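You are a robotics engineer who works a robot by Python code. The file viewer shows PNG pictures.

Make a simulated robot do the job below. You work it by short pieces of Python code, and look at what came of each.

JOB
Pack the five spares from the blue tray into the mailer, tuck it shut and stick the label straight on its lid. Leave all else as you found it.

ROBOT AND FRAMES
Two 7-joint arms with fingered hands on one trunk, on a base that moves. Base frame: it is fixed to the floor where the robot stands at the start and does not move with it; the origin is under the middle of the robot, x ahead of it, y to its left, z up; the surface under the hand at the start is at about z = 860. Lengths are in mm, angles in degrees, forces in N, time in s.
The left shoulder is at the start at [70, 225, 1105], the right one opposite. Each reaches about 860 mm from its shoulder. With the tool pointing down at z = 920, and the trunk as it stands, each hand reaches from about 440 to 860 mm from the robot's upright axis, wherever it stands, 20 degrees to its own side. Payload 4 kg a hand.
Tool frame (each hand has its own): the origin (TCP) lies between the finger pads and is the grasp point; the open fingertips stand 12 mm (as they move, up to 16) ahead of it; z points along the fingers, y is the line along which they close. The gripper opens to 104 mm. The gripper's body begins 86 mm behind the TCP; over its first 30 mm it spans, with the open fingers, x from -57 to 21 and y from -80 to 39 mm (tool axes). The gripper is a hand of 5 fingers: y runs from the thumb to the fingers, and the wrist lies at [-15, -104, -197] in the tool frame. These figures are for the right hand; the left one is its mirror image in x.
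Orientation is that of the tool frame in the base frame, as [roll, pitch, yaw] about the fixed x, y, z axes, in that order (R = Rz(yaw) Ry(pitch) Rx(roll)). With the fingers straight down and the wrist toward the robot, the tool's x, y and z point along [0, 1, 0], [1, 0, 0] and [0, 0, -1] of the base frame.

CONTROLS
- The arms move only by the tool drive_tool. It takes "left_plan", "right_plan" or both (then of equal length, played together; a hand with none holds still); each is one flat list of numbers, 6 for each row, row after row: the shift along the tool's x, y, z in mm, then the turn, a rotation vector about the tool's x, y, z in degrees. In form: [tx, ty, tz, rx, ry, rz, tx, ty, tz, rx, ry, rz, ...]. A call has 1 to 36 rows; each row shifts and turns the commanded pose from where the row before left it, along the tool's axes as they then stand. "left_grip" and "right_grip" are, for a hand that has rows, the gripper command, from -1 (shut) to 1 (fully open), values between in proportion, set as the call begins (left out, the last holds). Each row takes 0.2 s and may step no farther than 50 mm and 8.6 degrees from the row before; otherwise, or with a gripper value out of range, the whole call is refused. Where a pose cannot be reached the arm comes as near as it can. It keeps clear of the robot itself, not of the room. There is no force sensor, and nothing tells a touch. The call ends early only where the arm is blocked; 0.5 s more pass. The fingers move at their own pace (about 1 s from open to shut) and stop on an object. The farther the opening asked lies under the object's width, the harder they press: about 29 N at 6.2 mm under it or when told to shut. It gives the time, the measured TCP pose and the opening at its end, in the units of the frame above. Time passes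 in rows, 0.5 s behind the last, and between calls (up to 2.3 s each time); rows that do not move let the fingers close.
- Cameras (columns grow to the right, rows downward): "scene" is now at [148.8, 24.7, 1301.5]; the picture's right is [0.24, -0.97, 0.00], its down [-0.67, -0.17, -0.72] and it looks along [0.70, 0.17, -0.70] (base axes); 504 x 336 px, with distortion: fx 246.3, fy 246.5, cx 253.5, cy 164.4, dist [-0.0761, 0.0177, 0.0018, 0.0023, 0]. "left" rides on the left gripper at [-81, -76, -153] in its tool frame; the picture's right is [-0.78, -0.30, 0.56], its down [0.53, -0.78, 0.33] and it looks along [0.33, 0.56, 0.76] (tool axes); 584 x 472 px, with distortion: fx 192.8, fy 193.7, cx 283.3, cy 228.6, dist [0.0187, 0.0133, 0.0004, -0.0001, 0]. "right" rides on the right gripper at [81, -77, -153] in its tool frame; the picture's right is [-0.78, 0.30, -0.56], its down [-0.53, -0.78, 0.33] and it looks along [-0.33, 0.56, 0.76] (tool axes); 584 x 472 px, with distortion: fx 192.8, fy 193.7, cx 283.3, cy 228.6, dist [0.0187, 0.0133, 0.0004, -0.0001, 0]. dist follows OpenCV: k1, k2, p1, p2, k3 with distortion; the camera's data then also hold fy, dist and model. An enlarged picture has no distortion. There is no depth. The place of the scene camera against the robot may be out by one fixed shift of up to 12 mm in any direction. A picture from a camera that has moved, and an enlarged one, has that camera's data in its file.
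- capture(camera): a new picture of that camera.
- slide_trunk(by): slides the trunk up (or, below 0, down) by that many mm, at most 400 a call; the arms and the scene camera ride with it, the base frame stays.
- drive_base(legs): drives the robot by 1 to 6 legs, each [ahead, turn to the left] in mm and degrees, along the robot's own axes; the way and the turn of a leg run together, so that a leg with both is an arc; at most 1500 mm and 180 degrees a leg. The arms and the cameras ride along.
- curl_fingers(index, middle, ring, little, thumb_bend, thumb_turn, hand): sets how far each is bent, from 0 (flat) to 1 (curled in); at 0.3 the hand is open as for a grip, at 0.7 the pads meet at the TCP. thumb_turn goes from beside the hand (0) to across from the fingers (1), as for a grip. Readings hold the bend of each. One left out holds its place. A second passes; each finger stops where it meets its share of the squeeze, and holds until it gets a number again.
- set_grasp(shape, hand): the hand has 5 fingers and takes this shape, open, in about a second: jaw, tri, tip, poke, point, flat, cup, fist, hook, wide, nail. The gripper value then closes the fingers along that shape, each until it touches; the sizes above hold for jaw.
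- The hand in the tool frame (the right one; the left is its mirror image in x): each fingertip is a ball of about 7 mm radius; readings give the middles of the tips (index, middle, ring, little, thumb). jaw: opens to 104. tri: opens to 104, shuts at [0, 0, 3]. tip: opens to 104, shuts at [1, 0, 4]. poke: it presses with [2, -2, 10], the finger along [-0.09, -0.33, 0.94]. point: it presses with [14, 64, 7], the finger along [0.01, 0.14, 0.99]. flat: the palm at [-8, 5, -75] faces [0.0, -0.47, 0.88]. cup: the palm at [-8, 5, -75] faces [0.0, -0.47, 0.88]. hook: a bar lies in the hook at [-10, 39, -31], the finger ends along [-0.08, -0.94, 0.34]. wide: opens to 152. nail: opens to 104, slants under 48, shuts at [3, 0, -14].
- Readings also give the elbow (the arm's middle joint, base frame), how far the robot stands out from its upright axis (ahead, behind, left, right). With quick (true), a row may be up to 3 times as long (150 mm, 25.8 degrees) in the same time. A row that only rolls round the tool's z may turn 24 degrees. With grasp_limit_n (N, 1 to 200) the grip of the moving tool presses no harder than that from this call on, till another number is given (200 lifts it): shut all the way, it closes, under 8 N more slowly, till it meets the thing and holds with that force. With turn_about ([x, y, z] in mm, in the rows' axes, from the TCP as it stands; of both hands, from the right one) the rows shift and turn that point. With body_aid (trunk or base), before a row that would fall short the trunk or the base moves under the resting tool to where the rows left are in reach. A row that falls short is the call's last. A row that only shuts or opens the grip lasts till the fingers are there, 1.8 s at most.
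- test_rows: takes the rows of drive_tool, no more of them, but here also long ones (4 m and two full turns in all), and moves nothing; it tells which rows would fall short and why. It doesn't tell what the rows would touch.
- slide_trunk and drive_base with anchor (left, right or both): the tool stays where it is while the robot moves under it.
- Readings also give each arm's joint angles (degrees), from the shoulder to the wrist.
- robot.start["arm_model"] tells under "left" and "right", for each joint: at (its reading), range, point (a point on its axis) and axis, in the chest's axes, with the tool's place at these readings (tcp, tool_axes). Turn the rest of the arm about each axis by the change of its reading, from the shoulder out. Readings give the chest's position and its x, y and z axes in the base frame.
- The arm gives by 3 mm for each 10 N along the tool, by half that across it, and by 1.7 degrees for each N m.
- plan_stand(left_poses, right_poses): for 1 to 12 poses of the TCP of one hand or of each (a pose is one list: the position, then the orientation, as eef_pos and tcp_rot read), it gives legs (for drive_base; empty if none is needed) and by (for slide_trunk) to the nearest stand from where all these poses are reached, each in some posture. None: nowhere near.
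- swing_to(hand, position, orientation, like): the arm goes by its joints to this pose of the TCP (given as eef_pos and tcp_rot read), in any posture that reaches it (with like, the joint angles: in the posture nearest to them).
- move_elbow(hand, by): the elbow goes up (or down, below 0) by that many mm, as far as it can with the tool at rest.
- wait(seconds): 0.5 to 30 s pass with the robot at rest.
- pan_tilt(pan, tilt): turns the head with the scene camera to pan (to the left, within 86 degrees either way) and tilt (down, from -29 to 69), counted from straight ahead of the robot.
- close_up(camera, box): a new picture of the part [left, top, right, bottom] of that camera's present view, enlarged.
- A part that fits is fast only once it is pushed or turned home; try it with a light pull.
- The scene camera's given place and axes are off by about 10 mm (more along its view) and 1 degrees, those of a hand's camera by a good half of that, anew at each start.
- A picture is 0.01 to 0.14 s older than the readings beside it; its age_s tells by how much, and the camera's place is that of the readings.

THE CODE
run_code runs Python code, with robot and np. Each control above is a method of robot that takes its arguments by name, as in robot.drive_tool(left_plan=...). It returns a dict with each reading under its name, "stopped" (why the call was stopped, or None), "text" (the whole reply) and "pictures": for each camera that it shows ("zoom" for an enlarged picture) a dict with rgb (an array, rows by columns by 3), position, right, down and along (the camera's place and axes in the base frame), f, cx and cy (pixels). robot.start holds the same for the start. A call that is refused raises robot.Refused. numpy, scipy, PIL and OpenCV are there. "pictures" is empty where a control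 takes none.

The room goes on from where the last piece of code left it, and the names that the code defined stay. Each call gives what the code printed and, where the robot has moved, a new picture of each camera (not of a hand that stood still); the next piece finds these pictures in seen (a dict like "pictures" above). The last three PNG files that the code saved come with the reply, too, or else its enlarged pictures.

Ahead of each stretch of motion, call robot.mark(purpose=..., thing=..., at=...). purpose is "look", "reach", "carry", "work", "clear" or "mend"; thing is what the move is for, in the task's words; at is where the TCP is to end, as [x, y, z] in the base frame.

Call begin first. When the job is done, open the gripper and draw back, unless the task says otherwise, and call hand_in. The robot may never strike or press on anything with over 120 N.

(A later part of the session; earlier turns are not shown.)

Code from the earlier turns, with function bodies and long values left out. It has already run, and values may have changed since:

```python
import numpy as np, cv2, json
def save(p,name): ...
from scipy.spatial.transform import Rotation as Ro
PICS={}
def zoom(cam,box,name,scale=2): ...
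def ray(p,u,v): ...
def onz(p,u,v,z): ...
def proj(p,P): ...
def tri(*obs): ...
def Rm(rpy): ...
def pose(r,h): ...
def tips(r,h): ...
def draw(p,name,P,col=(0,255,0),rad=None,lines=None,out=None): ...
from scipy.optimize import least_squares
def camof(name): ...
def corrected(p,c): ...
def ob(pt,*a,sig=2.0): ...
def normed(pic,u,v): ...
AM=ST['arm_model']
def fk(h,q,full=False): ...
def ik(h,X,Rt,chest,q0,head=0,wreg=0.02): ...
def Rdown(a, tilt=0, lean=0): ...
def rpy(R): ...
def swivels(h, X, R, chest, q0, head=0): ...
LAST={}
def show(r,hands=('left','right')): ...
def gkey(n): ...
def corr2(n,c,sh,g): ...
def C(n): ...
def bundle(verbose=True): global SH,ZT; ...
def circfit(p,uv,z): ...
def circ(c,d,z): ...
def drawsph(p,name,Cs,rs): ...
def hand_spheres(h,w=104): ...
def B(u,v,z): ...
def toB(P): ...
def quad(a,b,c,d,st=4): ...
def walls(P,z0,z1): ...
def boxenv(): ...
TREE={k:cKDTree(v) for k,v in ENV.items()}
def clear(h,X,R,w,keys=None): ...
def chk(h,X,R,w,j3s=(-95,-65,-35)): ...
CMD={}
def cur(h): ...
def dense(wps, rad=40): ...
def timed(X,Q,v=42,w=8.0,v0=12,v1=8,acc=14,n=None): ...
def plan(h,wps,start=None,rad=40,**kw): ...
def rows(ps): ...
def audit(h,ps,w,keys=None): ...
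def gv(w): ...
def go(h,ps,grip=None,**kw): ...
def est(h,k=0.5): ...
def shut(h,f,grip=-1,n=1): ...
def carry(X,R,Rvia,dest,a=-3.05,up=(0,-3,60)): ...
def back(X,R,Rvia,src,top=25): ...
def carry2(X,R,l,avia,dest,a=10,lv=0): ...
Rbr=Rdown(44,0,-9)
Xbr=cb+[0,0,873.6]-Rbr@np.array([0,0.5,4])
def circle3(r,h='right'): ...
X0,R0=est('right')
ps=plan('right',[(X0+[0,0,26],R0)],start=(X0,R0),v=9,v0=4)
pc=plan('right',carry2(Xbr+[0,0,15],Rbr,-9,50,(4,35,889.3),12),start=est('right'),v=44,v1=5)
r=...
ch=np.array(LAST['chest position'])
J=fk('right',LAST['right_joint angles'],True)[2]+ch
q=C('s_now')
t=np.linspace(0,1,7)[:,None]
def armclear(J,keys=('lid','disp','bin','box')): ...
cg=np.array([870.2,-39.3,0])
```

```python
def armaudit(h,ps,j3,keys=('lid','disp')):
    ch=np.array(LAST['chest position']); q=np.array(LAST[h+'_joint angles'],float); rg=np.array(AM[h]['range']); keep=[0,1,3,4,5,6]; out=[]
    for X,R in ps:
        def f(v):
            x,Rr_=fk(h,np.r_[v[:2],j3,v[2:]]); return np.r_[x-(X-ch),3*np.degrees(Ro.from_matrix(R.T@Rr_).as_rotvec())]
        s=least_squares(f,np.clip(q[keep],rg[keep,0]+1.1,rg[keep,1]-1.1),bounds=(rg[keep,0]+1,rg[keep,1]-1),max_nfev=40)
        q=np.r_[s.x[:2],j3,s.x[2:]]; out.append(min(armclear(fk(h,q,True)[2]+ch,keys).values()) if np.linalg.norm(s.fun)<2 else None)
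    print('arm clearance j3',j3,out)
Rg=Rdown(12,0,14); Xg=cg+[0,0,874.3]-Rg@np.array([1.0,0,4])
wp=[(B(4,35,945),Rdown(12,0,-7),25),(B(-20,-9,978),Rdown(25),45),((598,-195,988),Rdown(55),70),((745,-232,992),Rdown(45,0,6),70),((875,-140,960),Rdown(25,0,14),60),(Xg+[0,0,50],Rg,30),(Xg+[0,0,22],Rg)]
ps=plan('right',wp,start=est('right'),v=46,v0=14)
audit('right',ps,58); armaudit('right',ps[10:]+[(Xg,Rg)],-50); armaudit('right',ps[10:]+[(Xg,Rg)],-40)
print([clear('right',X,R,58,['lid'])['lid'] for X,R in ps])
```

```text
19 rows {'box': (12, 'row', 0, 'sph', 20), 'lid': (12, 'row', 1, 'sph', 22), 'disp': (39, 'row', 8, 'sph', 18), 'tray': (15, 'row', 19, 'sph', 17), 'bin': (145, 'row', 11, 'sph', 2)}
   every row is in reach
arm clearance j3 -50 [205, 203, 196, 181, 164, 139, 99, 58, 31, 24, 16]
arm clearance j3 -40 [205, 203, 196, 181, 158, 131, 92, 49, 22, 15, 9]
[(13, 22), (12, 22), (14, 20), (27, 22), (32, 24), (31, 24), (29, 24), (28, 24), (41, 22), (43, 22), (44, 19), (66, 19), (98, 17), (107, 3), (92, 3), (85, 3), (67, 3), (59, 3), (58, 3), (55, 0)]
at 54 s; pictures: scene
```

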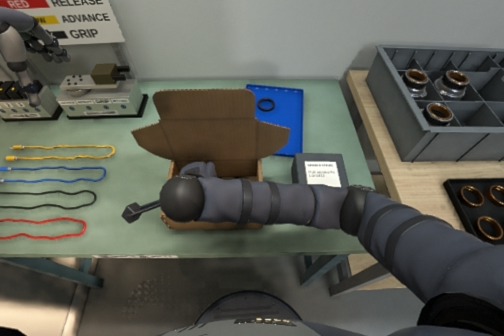

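```python
robot.mark(purpose='clear',thing='bearing (spare)',at=[float(x) for x in B(4,35,945)])
r=robot.drive_tool(right_plan=[0.]*6,right_grip=gv(59)); show(r,('right',))
robot.mark(purpose='reach',thing='grease tin (spare)',at=[float(x) for x in Xg])
r=go('right',ps)
print(armclear(fk('right',r['right_joint angles'],True)[2]+np.array(r['chest position'])))
p=zoom('right',[190,170,350,370],'r_g4')
draw(C('r_g4'),'r_g4',tips(r,'right')[[0,1,4]],rad=7,lines=[circ(cg,48.4,z) for z in (881.4,864)]+[circ((964,-104),57,873)])
zoom('scene',[140,80,320,250],'s_p3')
```

```text
t 55.4 stopped None
right [637.0, 83.6, 886.3] [179.9, 9.1, 102.3] w 58.7 q [41.6, 3.4, -79.3, 106.1, 4.3, -103.0, 65.1] elb [522.5, -224.5, 1010.4]
t 59.7 stopped None
right [868.8, -45.4, 898.3] [-179.6, -14.1, 102.0] w 58.7 q [49.9, 21.2, -55.1, 78.6, 40.6, -59.3, 37.9] elb [543.9, -330.6, 1060.7]
   tips [[8.2, 36.6, 2.9], [-7.7, 36.6, 2.7], [-25.2, -7.6, -54.9], [-36.8, -7.5, -61.5], [0.3, -38.1, 3.1]]  err [-1.8 -4.2 -1.6]
{'lid': 30, 'disp': 87, 'bin': 118, 'box': 140}
at 60 s; pictures: scene, right, r_g4.png, s_p3.png
```

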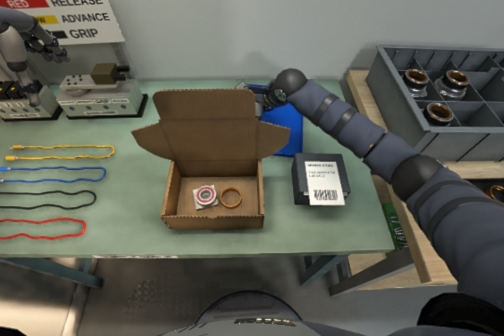

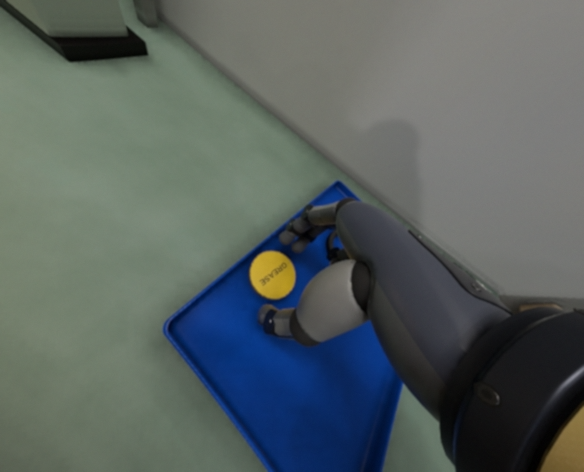

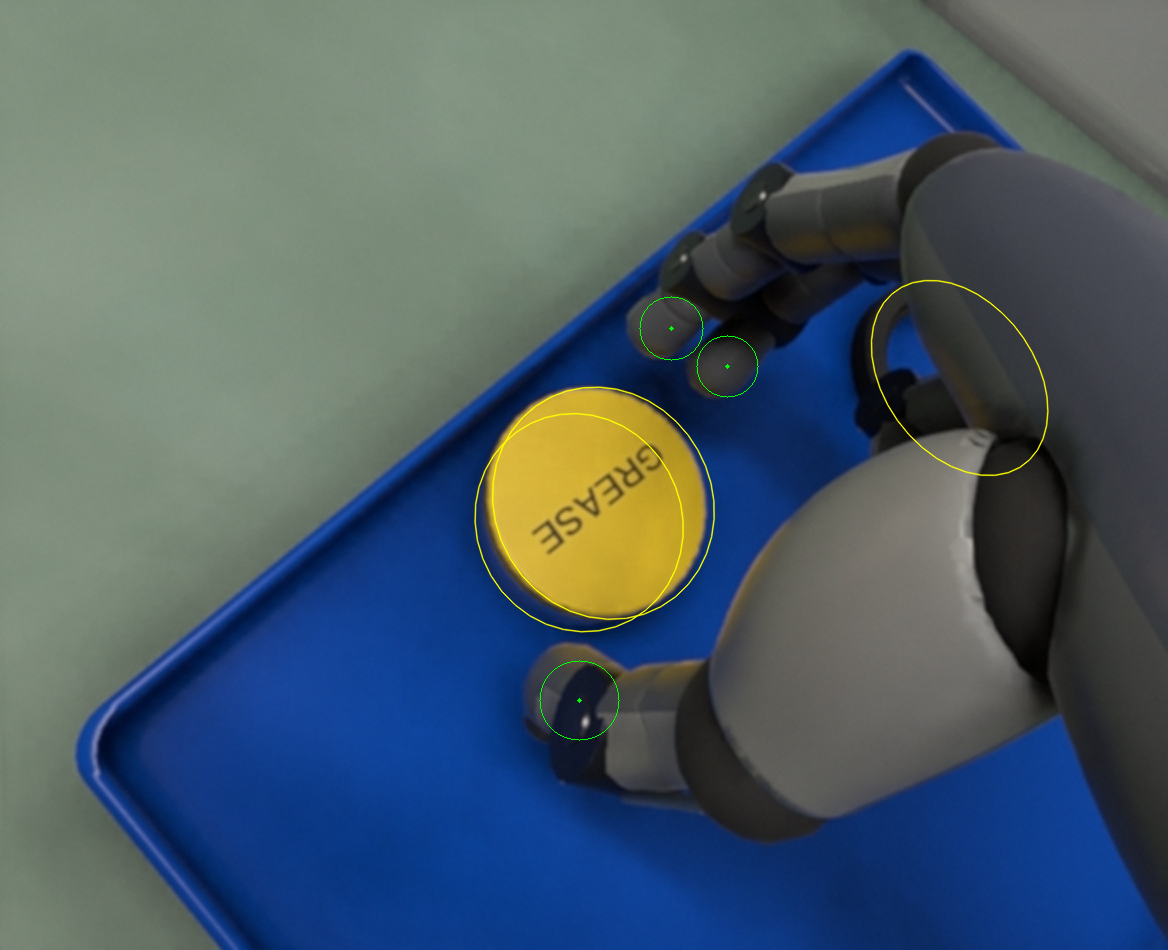

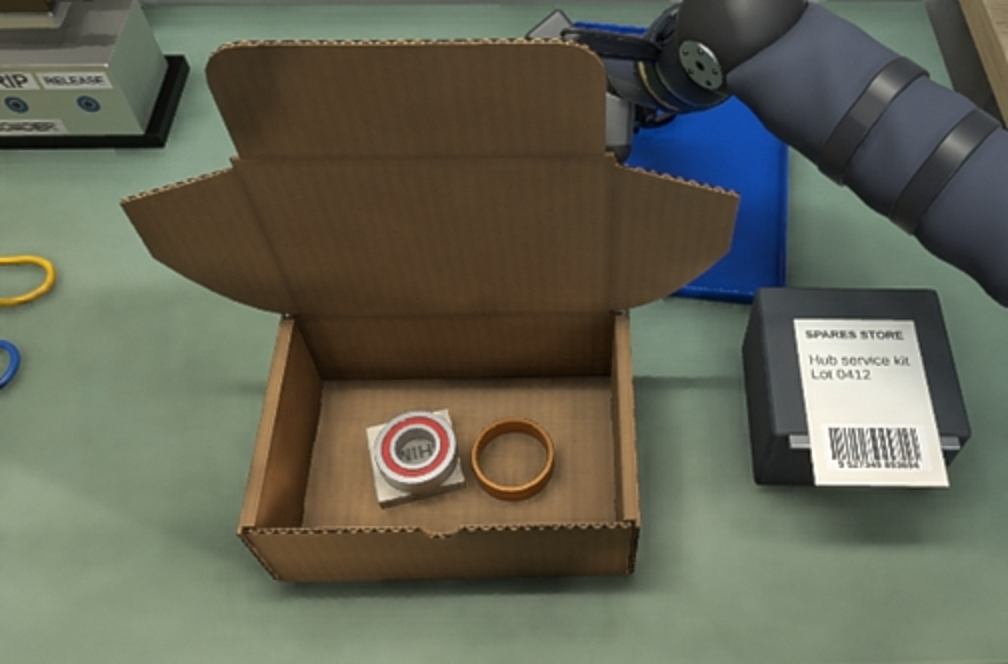

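```python
def est(h,k=0.7):
    p,R=cur(h)
    if h in CMD and np.linalg.norm(CMD[h][0]-p)<7:
        pc,Rc=CMD[h]; return pc+(p-pc)*k, Rc@Ro.from_rotvec(0.5*Ro.from_matrix(Rc.T@R).as_rotvec()).as_matrix()
    return p,R
ps=plan('right',[(Xg+[0,0,10],Rg,6),(Xg,Rg)],start=est('right'),v=12,v1=4)
r=go('right',ps)
r=shut('right',14,n=5); d=circle3(r); print('gripped diameter',d)
if 38<d<47:
    robot.mark(purpose='carry',thing='grease tin (spare)',at=[float(x) for x in B(4,30,905)])
    X0,R0=est('right')
    r=go('right',plan('right',[(X0+[0,0,26],R0)],start=(X0,R0),v=9,v0=4)); print('gripped diameter',circle3(r))
p=zoom('right',[220,190,350,350],'r_g4')
Sp=C('s_p3');print('bearing',toB(onz(Sp,418,445,890)),'bush',toB(onz(Sp,513,452,879.5)))
```

```text
t 60.3 stopped None
right [872.2, -43.2, 878.9] [180.0, -13.8, 102.1] w 58.6 q [48.7, 20.0, -55.6, 76.1, 39.1, -56.5, 37.4] elb [542.4, -321.3, 1053.4]
   tips [[8.2, 36.6, 2.9], [-8.6, 36.1, 2.6], [-25.2, -7.6, -54.9], [-36.8, -7.5, -61.5], [0.3, -38.1, 3.1]]  err [ 1.6 -2.   1. ]
t 62.3 stopped None
right [872.1, -43.1, 878.8] [179.9, -13.8, 102.1] w 41.0 q [48.6, 20.0, -55.6, 76.1, 39.1, -56.4, 37.4] elb [542.7, -319.3, 1052.4]
   tips [[8.6, 27.4, 4.0], [-7.6, 27.6, 3.0], [-25.4, -7.2, -63.5], [-36.0, -8.2, -67.9], [-0.3, -28.3, 3.4]]
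gripped diameter 43.0
t 63.3 stopped None
right [872.4, -39.0, 905.0] [179.9, -13.8, 102.1] w 41.0 q [50.5, 20.2, -54.8, 78.4, 39.8, -60.0, 38.2] elb [550.0, -325.0, 1061.6]
   tips [[8.6, 27.4, 4.0], [-7.6, 27.6, 3.0], [-25.3, -4.4, -65.0], [-37.2, -5.2, -70.8], [-0.6, -29.5, 3.4]]  err [0.7 3.5 0.5]
gripped diameter 44.2
bearing [  5.1  25.6 890. ] bush [  4.5 -34.1 879.5]
at 63 s; pictures: scene, right, r_g4.png
```

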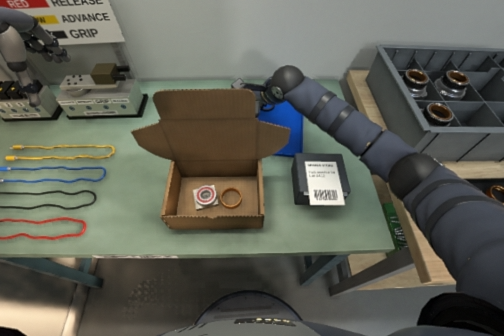

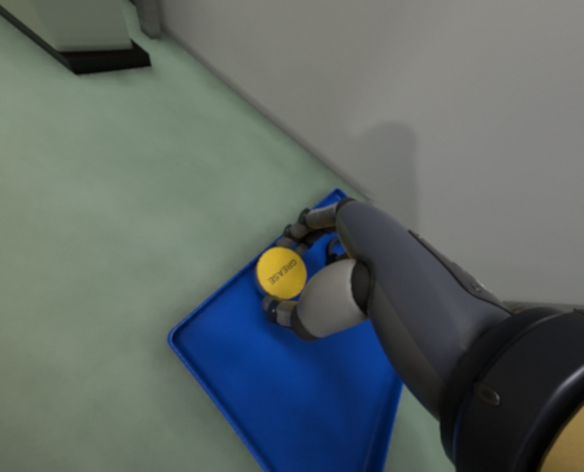

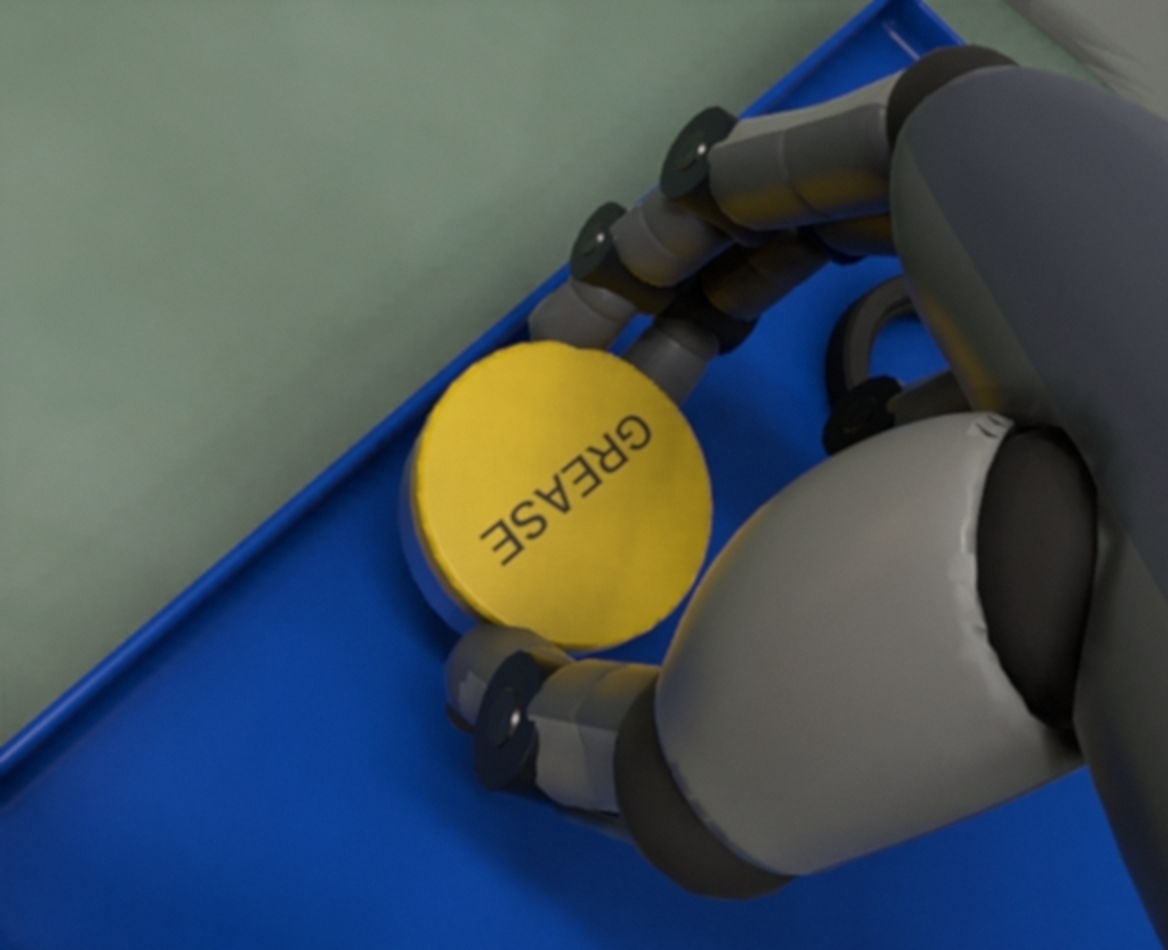

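```python
Rp=Rdown(0,0,14)
wp=[(Xg+[2,-8,52],Rg,30),((870,-145,965),Rdown(25,0,14),60),((740,-232,994),Rdown(45,0,10),70),((598,-195,992),Rdown(50,0,8),70),(B(-20,-14,985),Rdown(18,0,10),45),(B(5,25,955),Rp,25),(B(5,25,905.2),Rp)]
pc=plan('right',wp,start=est('right'),v=44,v1=5)
audit('right',pc,48); armaudit('right',pc[:8],-50); armaudit('right',pc[10:],-65,('lid','disp','box'))
if 'every row' in robot.test_rows(right_plan=rows(pc))['text']:
    r=go('right',pc); print('gripped diameter',circle3(r))
    p=zoom('right',[200,180,360,360],'r_p4')
```

```text
20 rows {'box': (13, 'row', 20, 'sph', 22), 'lid': (11, 'row', 19, 'sph', 22), 'disp': (41, 'row', 11, 'sph', 18), 'tray': (20, 'row', 0, 'sph', 17), 'bin': (139, 'row', 8, 'sph', 2)}
   every row is in reach
arm clearance j3 -50 [26, 39, 70, 112, 148, 172, 189, 204]
arm clearance j3 -65 [209, 197, 179, 158, 138, 112, 66, 45, 43, 53, 59]
t 67.8 stopped None
right [636.3, 78.1, 906.8] [-179.9, -14.1, 90.0] w 40.9 q [33.9, 11.4, -69.8, 116.5, 4.0, -93.9, 79.5] elb [487.1, -270.4, 987.6]
   tips [[8.3, 26.9, 4.1], [-7.6, 27.6, 3.0], [-25.6, -3.3, -64.9], [-37.2, -5.2, -70.8], [0.1, -27.9, 3.1]]  err [0.6 2.7 1.6]
gripped diameter 42.3
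at 68 s; pictures: scene, right, r_p4.png
```

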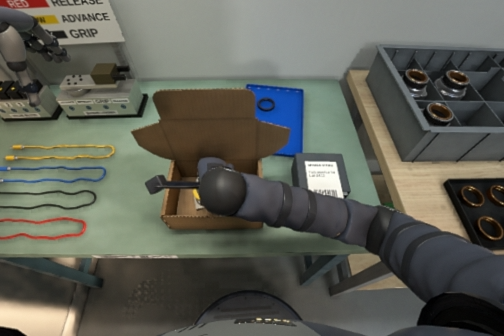

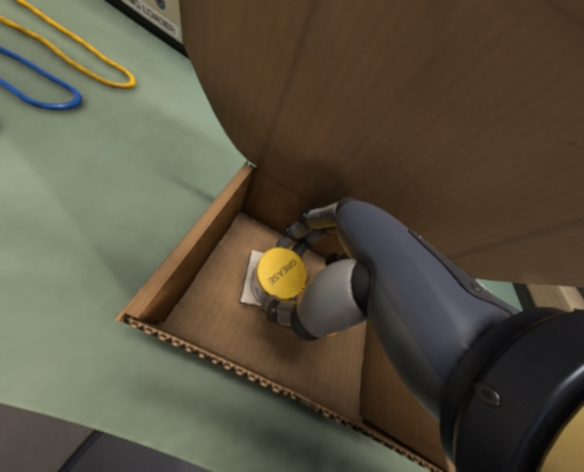

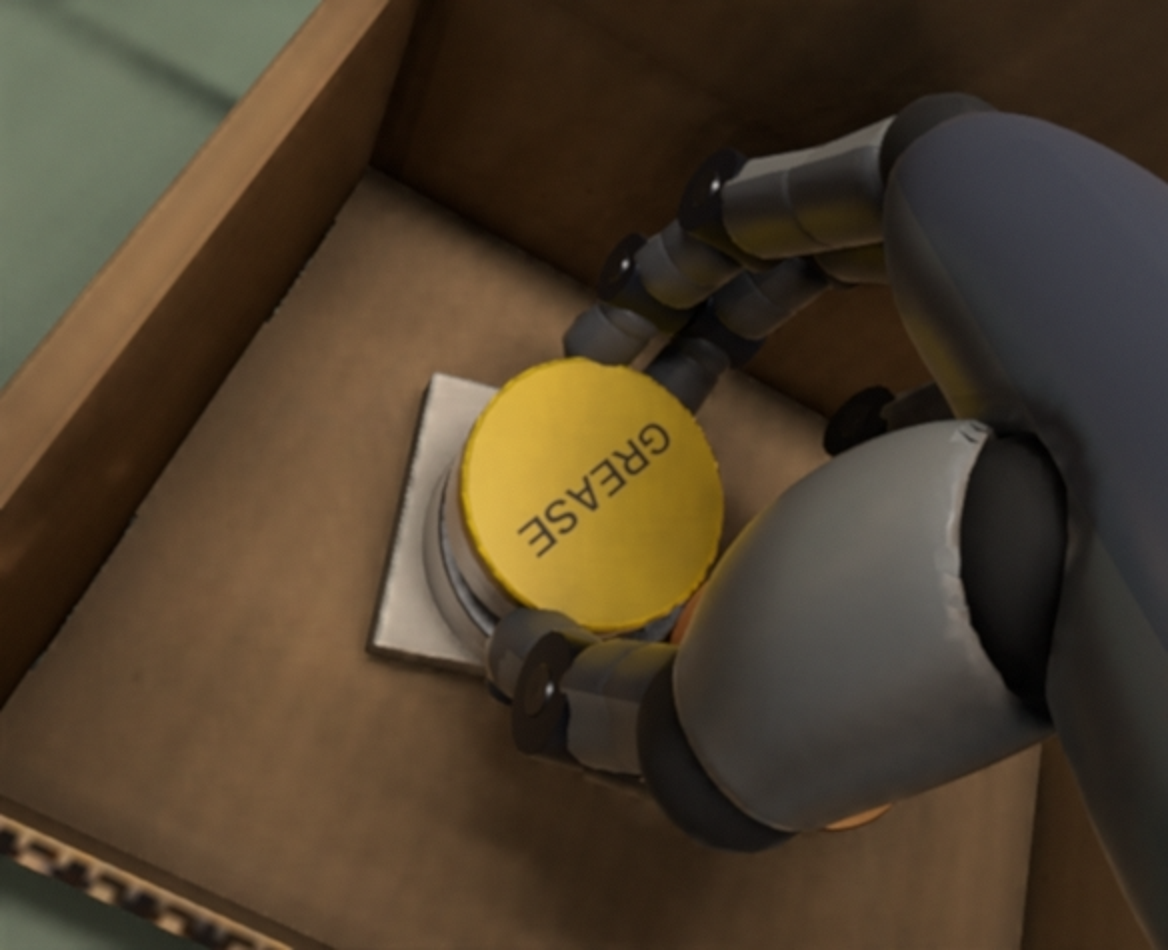

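```python
robot.mark(purpose='clear',thing='grease tin (spare)',at=[float(x) for x in B(5,25,955)])
r=robot.drive_tool(right_plan=[0.]*6,right_grip=gv(56)); show(r,('right',))
cs=np.array([963.8,-104.0,0]); As=25; Rse=Rdown(As)
gp=cs-24.3*Rse[:,1]; print(gp)
wp=[(B(4,25,955),Rdown(0,0,12),25),(B(-20,-14,985),Rdown(18,0,8),45),((598,-195,990),Rdown(52,0,4),70),((745,-232,992),Rdown(45),70),(gp+[-25,-15,950],Rse,30),(gp+[0,0,925],Rse)]
ps=plan('right',wp,start=est('right'),v=46,v0=14)
audit('right',ps,56); armaudit('right',ps[10:],-45)
robot.mark(purpose='reach',thing='seal (spare)',at=[float(x) for x in gp+[0,0,860]])
r=go('right',ps)
r=robot.set_grasp(shape='nail',hand='right'); show(r,('right',)); print(r['right_fingertips'],r['right_bend'])
p=zoom('right',[190,170,350,370],'r_g5')
draw(C('r_g5'),'r_g5',tips(r,'right')[[0,1,4]],rad=7,lines=[circ(cs,d,873) for d in (57,40)]+[circ(cs,57,864)])
zoom('scene',[140,60,320,250],'s_p4')
```

```text
t 69.3 stopped None
right [636.3, 78.2, 907.0] [-179.9, -14.1, 90.1] w 55.7 q [33.9, 11.4, -69.8, 116.5, 4.0, -93.9, 79.4] elb [487.1, -270.4, 987.6]
[ 941.8 -114.3    0. ]
18 rows {'box': (11, 'row', 0, 'sph', 20), 'lid': (10, 'row', 0, 'sph', 22), 'disp': (41, 'row', 8, 'sph', 18), 'tray': (68, 'row', 18, 'sph', 17), 'bin': (152, 'row', 11, 'sph', 2)}
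   every row is in reach
arm clearance j3 -45 [205, 198, 185, 165, 146, 126, 107, 92, 85]
t 73.4 stopped None
right [941.6, -115.1, 923.8] [-179.9, 0.0, 114.9] w 55.9 q [59.8, 18.9, -54.1, 60.4, 49.0, -58.4, 6.6] elb [575.6, -316.0, 1105.2]
   tips [[8.5, 35.5, 4.3], [-8.6, 35.0, 3.5], [-25.0, -6.6, -55.7], [-35.1, -7.7, -62.4], [0.9, -35.6, 3.3]]  err [-0.2 -0.8 -1.2]
t 74.3 stopped None
right [941.2, -115.5, 923.5] [180.0, 0.1, 114.9] w 99.9 q [59.6, 19.0, -54.1, 60.7, 48.8, -58.4, 6.8] elb [578.0, -318.9, 1104.9]
[[-0.6, 54.8, 3.2], [-9.3, -3.4, -44.9], [-25.0, -6.6, -55.7], [-35.1, -7.7, -62.4], [-0.7, -59.6, 2.3]] [0.32, 0.91, 0.95, 0.96, 0.3, 0.98]
at 74 s; pictures: scene, right, r_g5.png, s_p4.png
```

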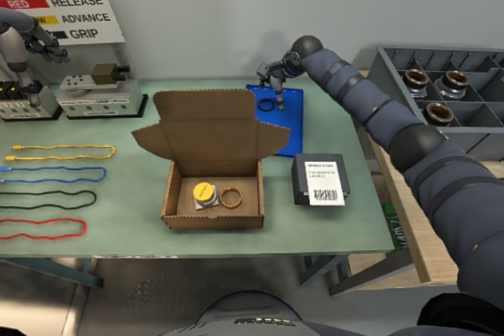

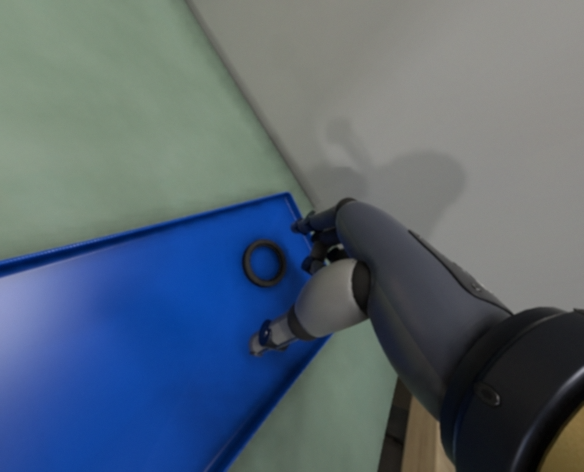

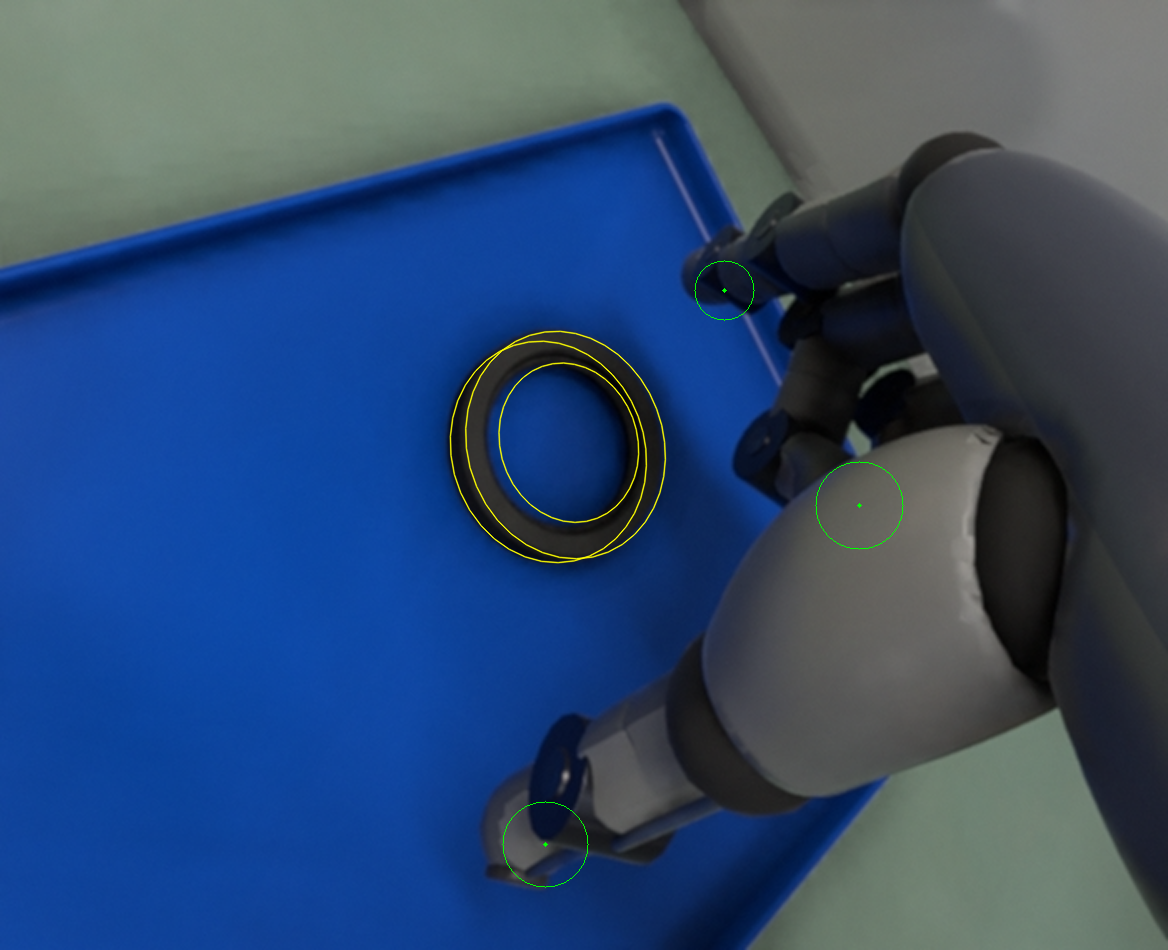

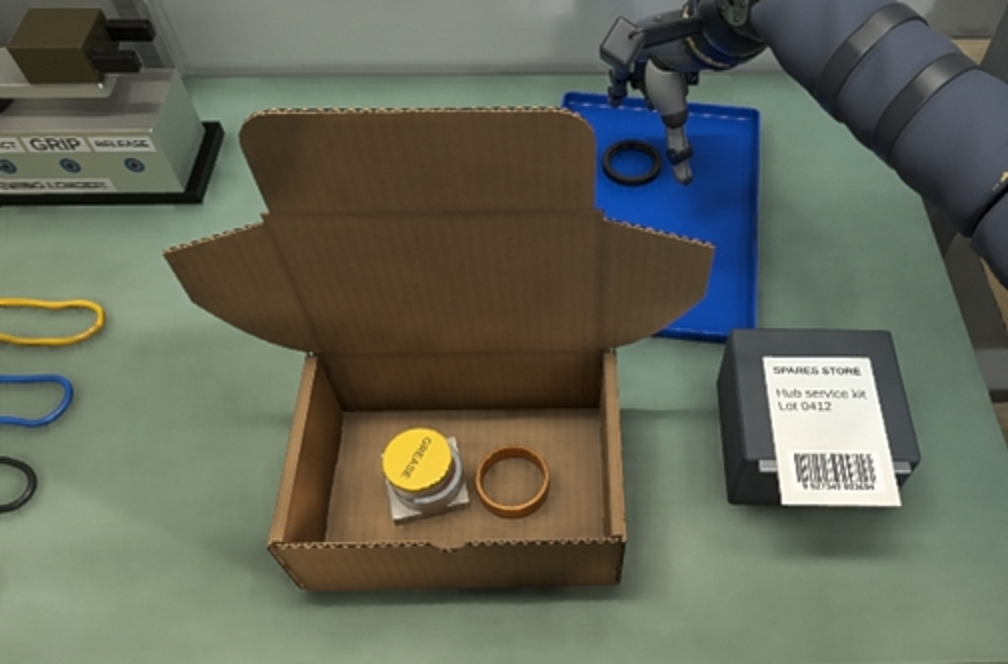

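```python
gp=cs-24.5*Rse[:,1]
X=gp+[0,0,888]-Rse@np.array([2,0,0])
ps=plan('right',[(X,Rse)],start=est('right'),v=8,v0=6,v1=5)
r=go('right',ps,gv(19)); print(tips(r,'right')[[0,4]],gp)
p=zoom('right',[220,190,350,350],'r_g5')
draw(C('r_g5'),'r_g5',tips(r,'right')[[0,4]],rad=7,lines=[circ(cs,d,873) for d in (57,41.5)]+[circ(cs,57,864)])
p=zoom('scene',[240,70,312,126],'s_t3');draw(C('s_t3'),'s_t3',tips(r,'right')[[0,4]],rad=7,lines=[circ(cs,d,873) for d in (57,41.5)])
```

```text
t 75.8 stopped None
right [941.1, -116.6, 889.3] [-179.9, 0.1, 114.9] w 26.6 q [57.4, 17.7, -54.3, 56.9, 48.3, -54.2, 4.8] elb [573.9, -311.0, 1093.7]
   tips [[3.3, 16.6, -15.2], [-9.4, -3.6, -48.1], [-25.0, -6.6, -55.7], [-35.1, -7.7, -62.4], [2.6, -22.0, -14.8]]  err [-1.3 -0.4  1.3]
[[ 954.8 -106.6  904.5]
 [ 920.1 -123.5  904.1]] [ 941.6 -114.4    0. ]
at 76 s; pictures: scene, right, r_g5.png, s_t3.png
```

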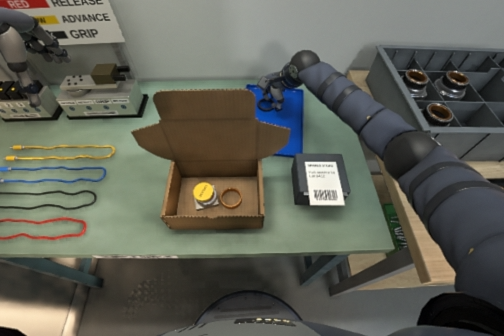

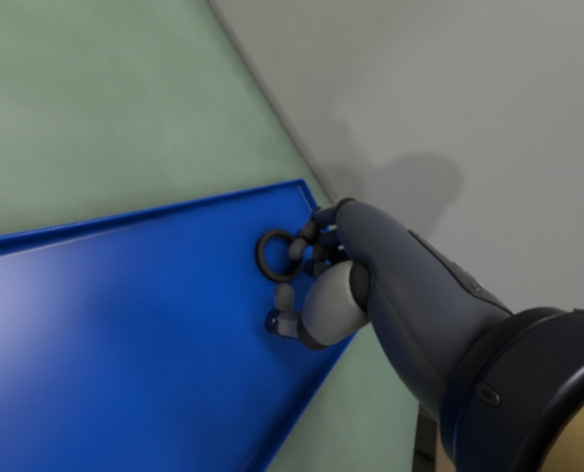

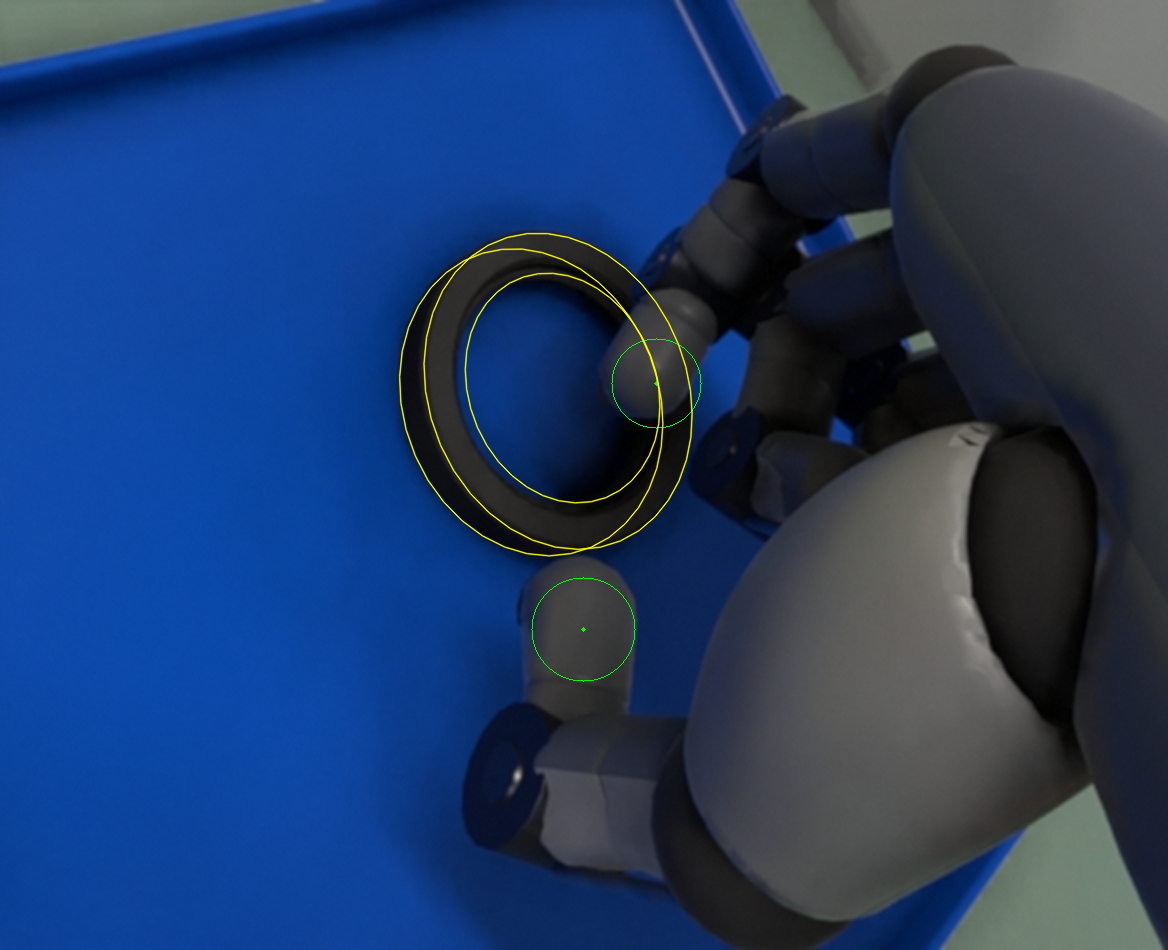

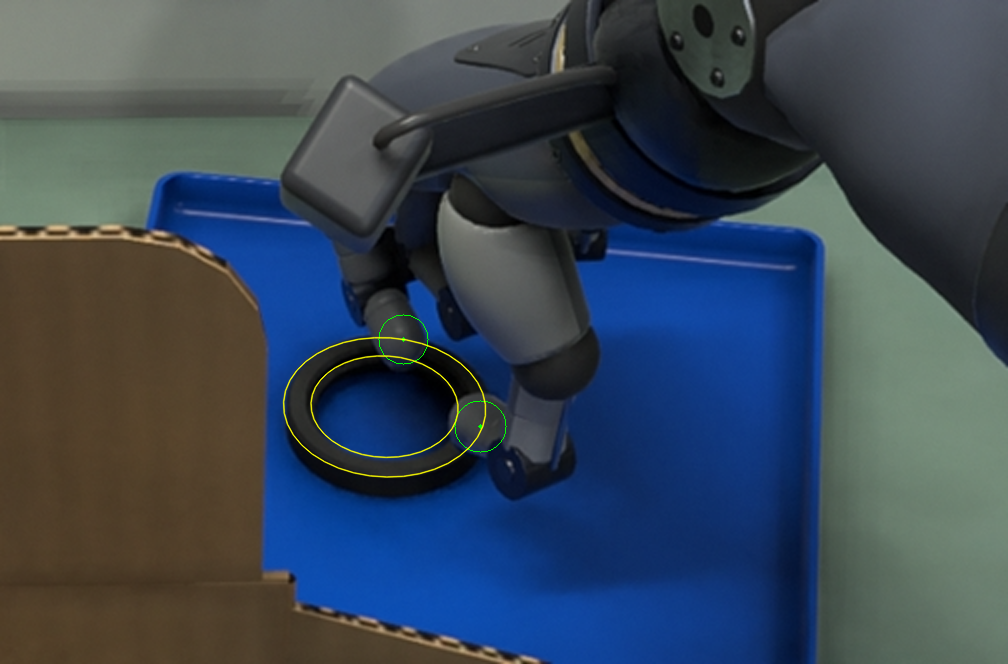

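```python
P,R=cur('right')
for nm,a,b in [('mid DIP',(452,318),(716,452)),('thumb IP',(507,470),(517,775)),('idx DIP',(352,305),(660,260))]:
    X,e=tri((C('s_t3'),*a),(C('r_g5'),*b)); print(nm,R.T@(X-P),e)
Xs=gp+[0,0,872.0]-Rse@np.array([2.9,-2.7,-14.8]); print(Xs)
```

```text
mid DIP [ -3.9   5.7 -26.6] [1.1, 1.1]
thumb IP [  7.6 -42.7 -18.6] [0.1, 0.1]
idx DIP [  6.2  39.8 -10.7] [0.6, 0.6]
[ 945.3 -115.8  857.2]
at 76 s; pictures: none, as the robot has not moved
```

```python
print(proj(C('l0'),tips(LAST,'right')[[0,4]]))
PICS['l_now']=robot.capture(camera='left')['pictures']['left']; uv=proj(C('l_now'),tips(LAST,'right')[[0,4]]);print(uv)
u,v=uv.mean(0)
p=zoom('left',[int(u-45),int(v-50),int(u+45),int(v+30)],'l_t3');draw(C('l_t3'),'l_t3',tips(LAST,'right')[[0,4]],rad=7,lines=[circ(cs,d,873) for d in (57,41.5)])
p=zoom('right',[270,195,360,285],'r_g5b')
p=zoom('scene',[248,78,296,118],'s_t3b')
```

```text
[[412.6 -32.9]
 [436.1 -44. ]]
[[491.6  83.9]
 [522.3  81.8]]
at 76 s; pictures: l_t3.png, r_g5b.png, s_t3b.png
```

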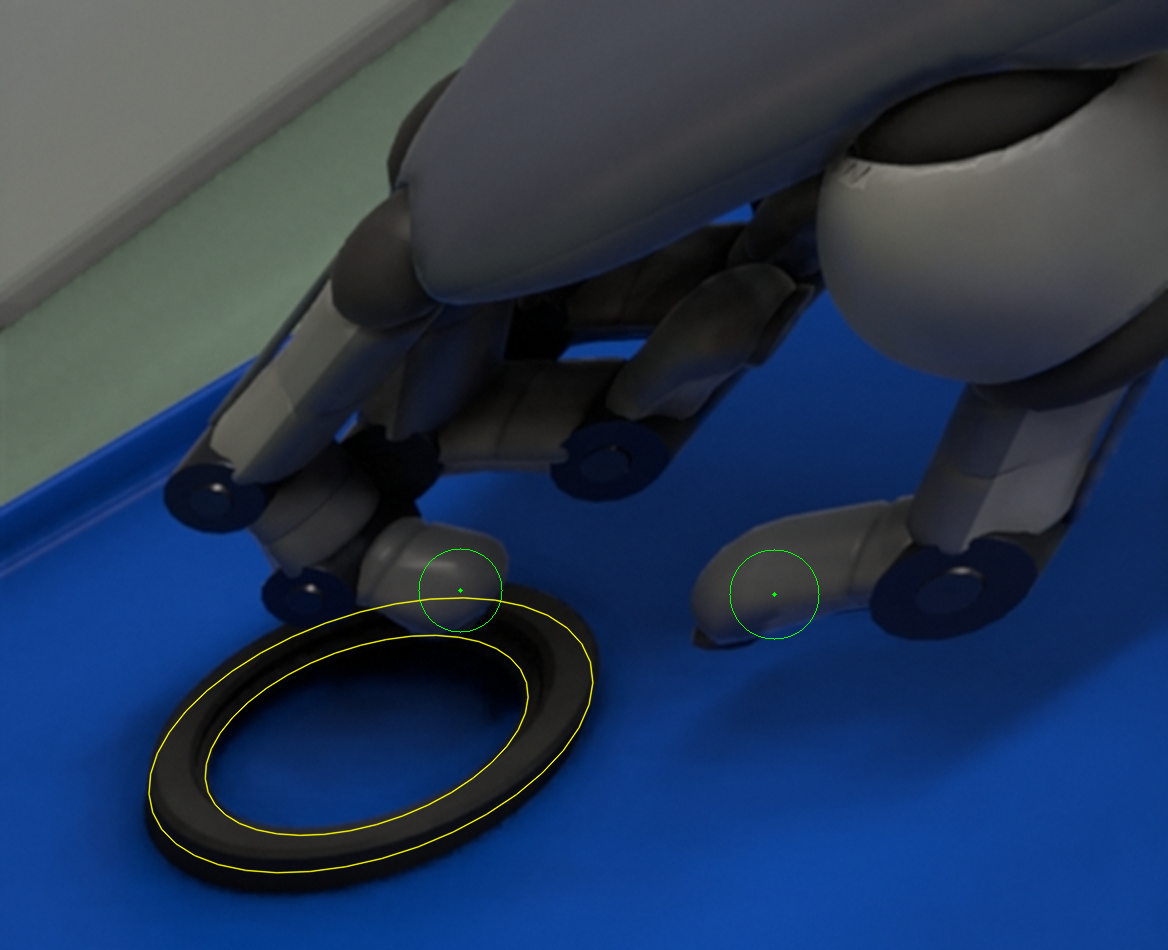

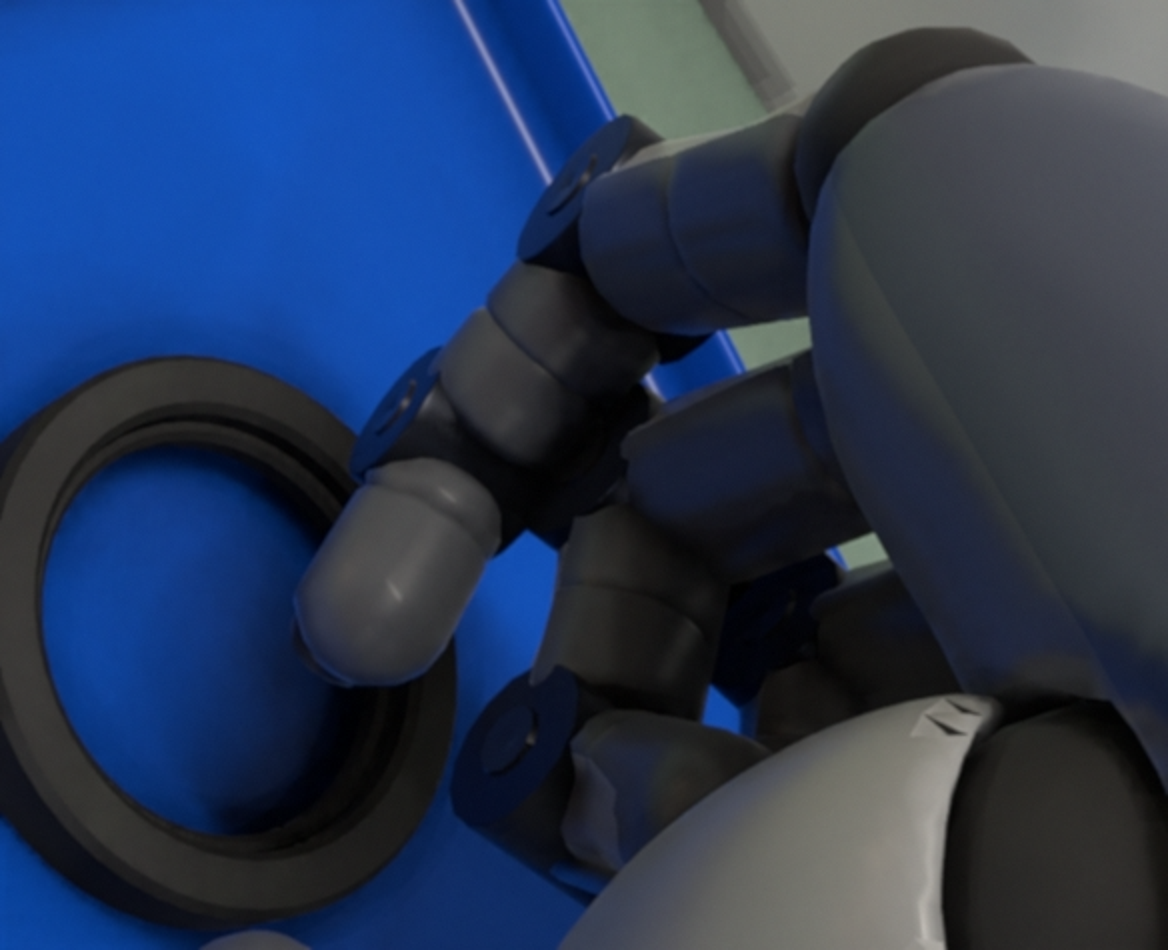

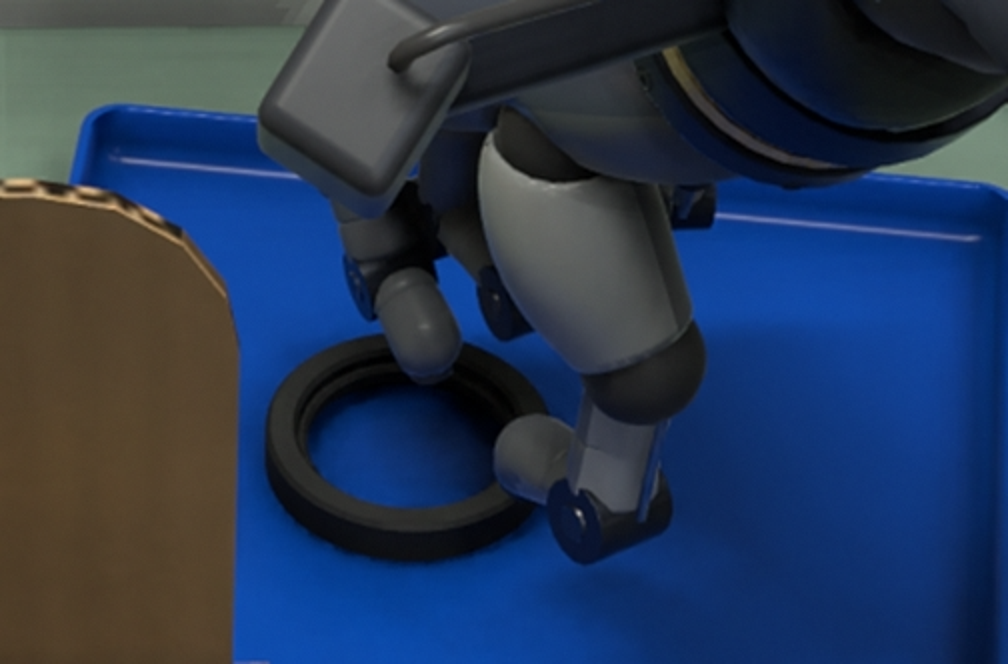

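```python
for nm,a,b,c in [('idx DIP',(308,597),(394,410),(357,286)),('mid DIP',(606,463),(512,742),(494,300)),('thumb IP',(952,588),None,(573,520)),('idx PIP',(215,497),(574,186),None)]:
    o=[(C('l_t3'),*a)]+([(C('r_g5b'),*b)] if b else [])+([(C('s_t3b'),*c)] if c else [])
    X,e=tri(*o); print(nm,R.T@(X-P),e)
X,e=tri((C('l_t3'),450,575),(C('r_g5b'),372,612),(C('s_t3b'),426,340));print('idx ball',R.T@(X-P),e)
X,e=tri((C('l_t3'),745,585),(C('s_t3b'),535,455),(C('r_g5'),580,610));print('thumb ball',R.T@(X-P),e)
```

```text
idx DIP [  9.9  34.2 -18. ] [1.5, 1.4, 0.6]
mid DIP [ -1.7   3.9 -31.9] [1.2, 1.5, 0.5]
thumb IP [  7.9 -42.8 -20.4] [0.9, 0.9]
idx PIP [ 12.2  48.9 -39.3] [1.3, 1.3]
idx ball [  3.8  17.5 -15.4] [2.5, 1.8, 0.9]
thumb ball [  1.5 -18.7 -13.4] [1.6, 0.6, 1.4]
at 76 s; pictures: none, as the robot has not moved
```

```python
Xs=gp+[0,0,872.0]-Rse@np.array([2.9,-1.0,-14.8])
ps=plan('right',[(Xs+[0,0,18],Rse,5),(Xs,Rse)],start=est('right'),v=8,v0=6,v1=4)
r=go('right',ps,gv(14)); print(tips(r,'right')[[0,4]],gp)
if abs(r['right_eef_pos'][2]-Xs[2])<3:
    r=shut('right',5,n=5)
    robot.mark(purpose='carry',thing='seal (spare)',at=[float(x) for x in B(-16,-46,873)])
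    X0,R0=est('right')
    r=go('right',plan('right',[(X0+[0,0,28],R0)],start=(X0,R0),v=8,v0=5))
p=zoom('right',[220,190,350,350],'r_g5')
p=zoom('left',[460,30,560,125],'l_t3')
```

```text
t 77.3 stopped None
right [945.4, -117.3, 856.5] [180.0, 0.0, 114.9] w 14.4 q [56.2, 15.3, -54.3, 50.7, 48.6, -49.7, 1.6] elb [570.6, -294.8, 1087.1]
   tips [[2.7, 14.3, -13.7], [-8.6, -4.0, -46.6], [-25.0, -7.0, -55.2], [-37.2, -8.9, -62.2], [3.8, -15.1, -14.7]]  err [ 1.7 -0.7 -0.7]
[[ 957.2 -108.8  870.2]
 [ 930.1 -120.2  871.2]] [ 941.6 -114.4    0. ]
t 79.2 stopped None
right [945.3, -117.3, 856.8] [180.0, 0.1, 114.9] w 2.0 q [56.1, 15.3, -54.3, 50.8, 48.5, -49.7, 1.7] elb [570.6, -294.8, 1087.1]
   tips [[3.8, 6.8, -13.1], [-9.7, -2.9, -55.9], [-24.8, -5.7, -62.5], [-37.2, -6.0, -68.6], [3.2, -10.4, -14.5]]
t 80.5 stopped None
right [943.9, -117.9, 883.2] [-179.9, 0.1, 114.8] w 1.8 q [58.0, 17.7, -55.8, 55.6, 49.4, -52.9, 4.7] elb [576.9, -307.2, 1091.9]
   tips [[3.7, 7.5, -13.4], [-8.4, -2.9, -57.2], [-25.4, -5.6, -64.3], [-37.5, -5.9, -69.2], [2.1, -10.1, -14.9]]  err [-0.9 -0.8 -1.7]
at 81 s; pictures: scene, right, r_g5.png, l_t3.png
```

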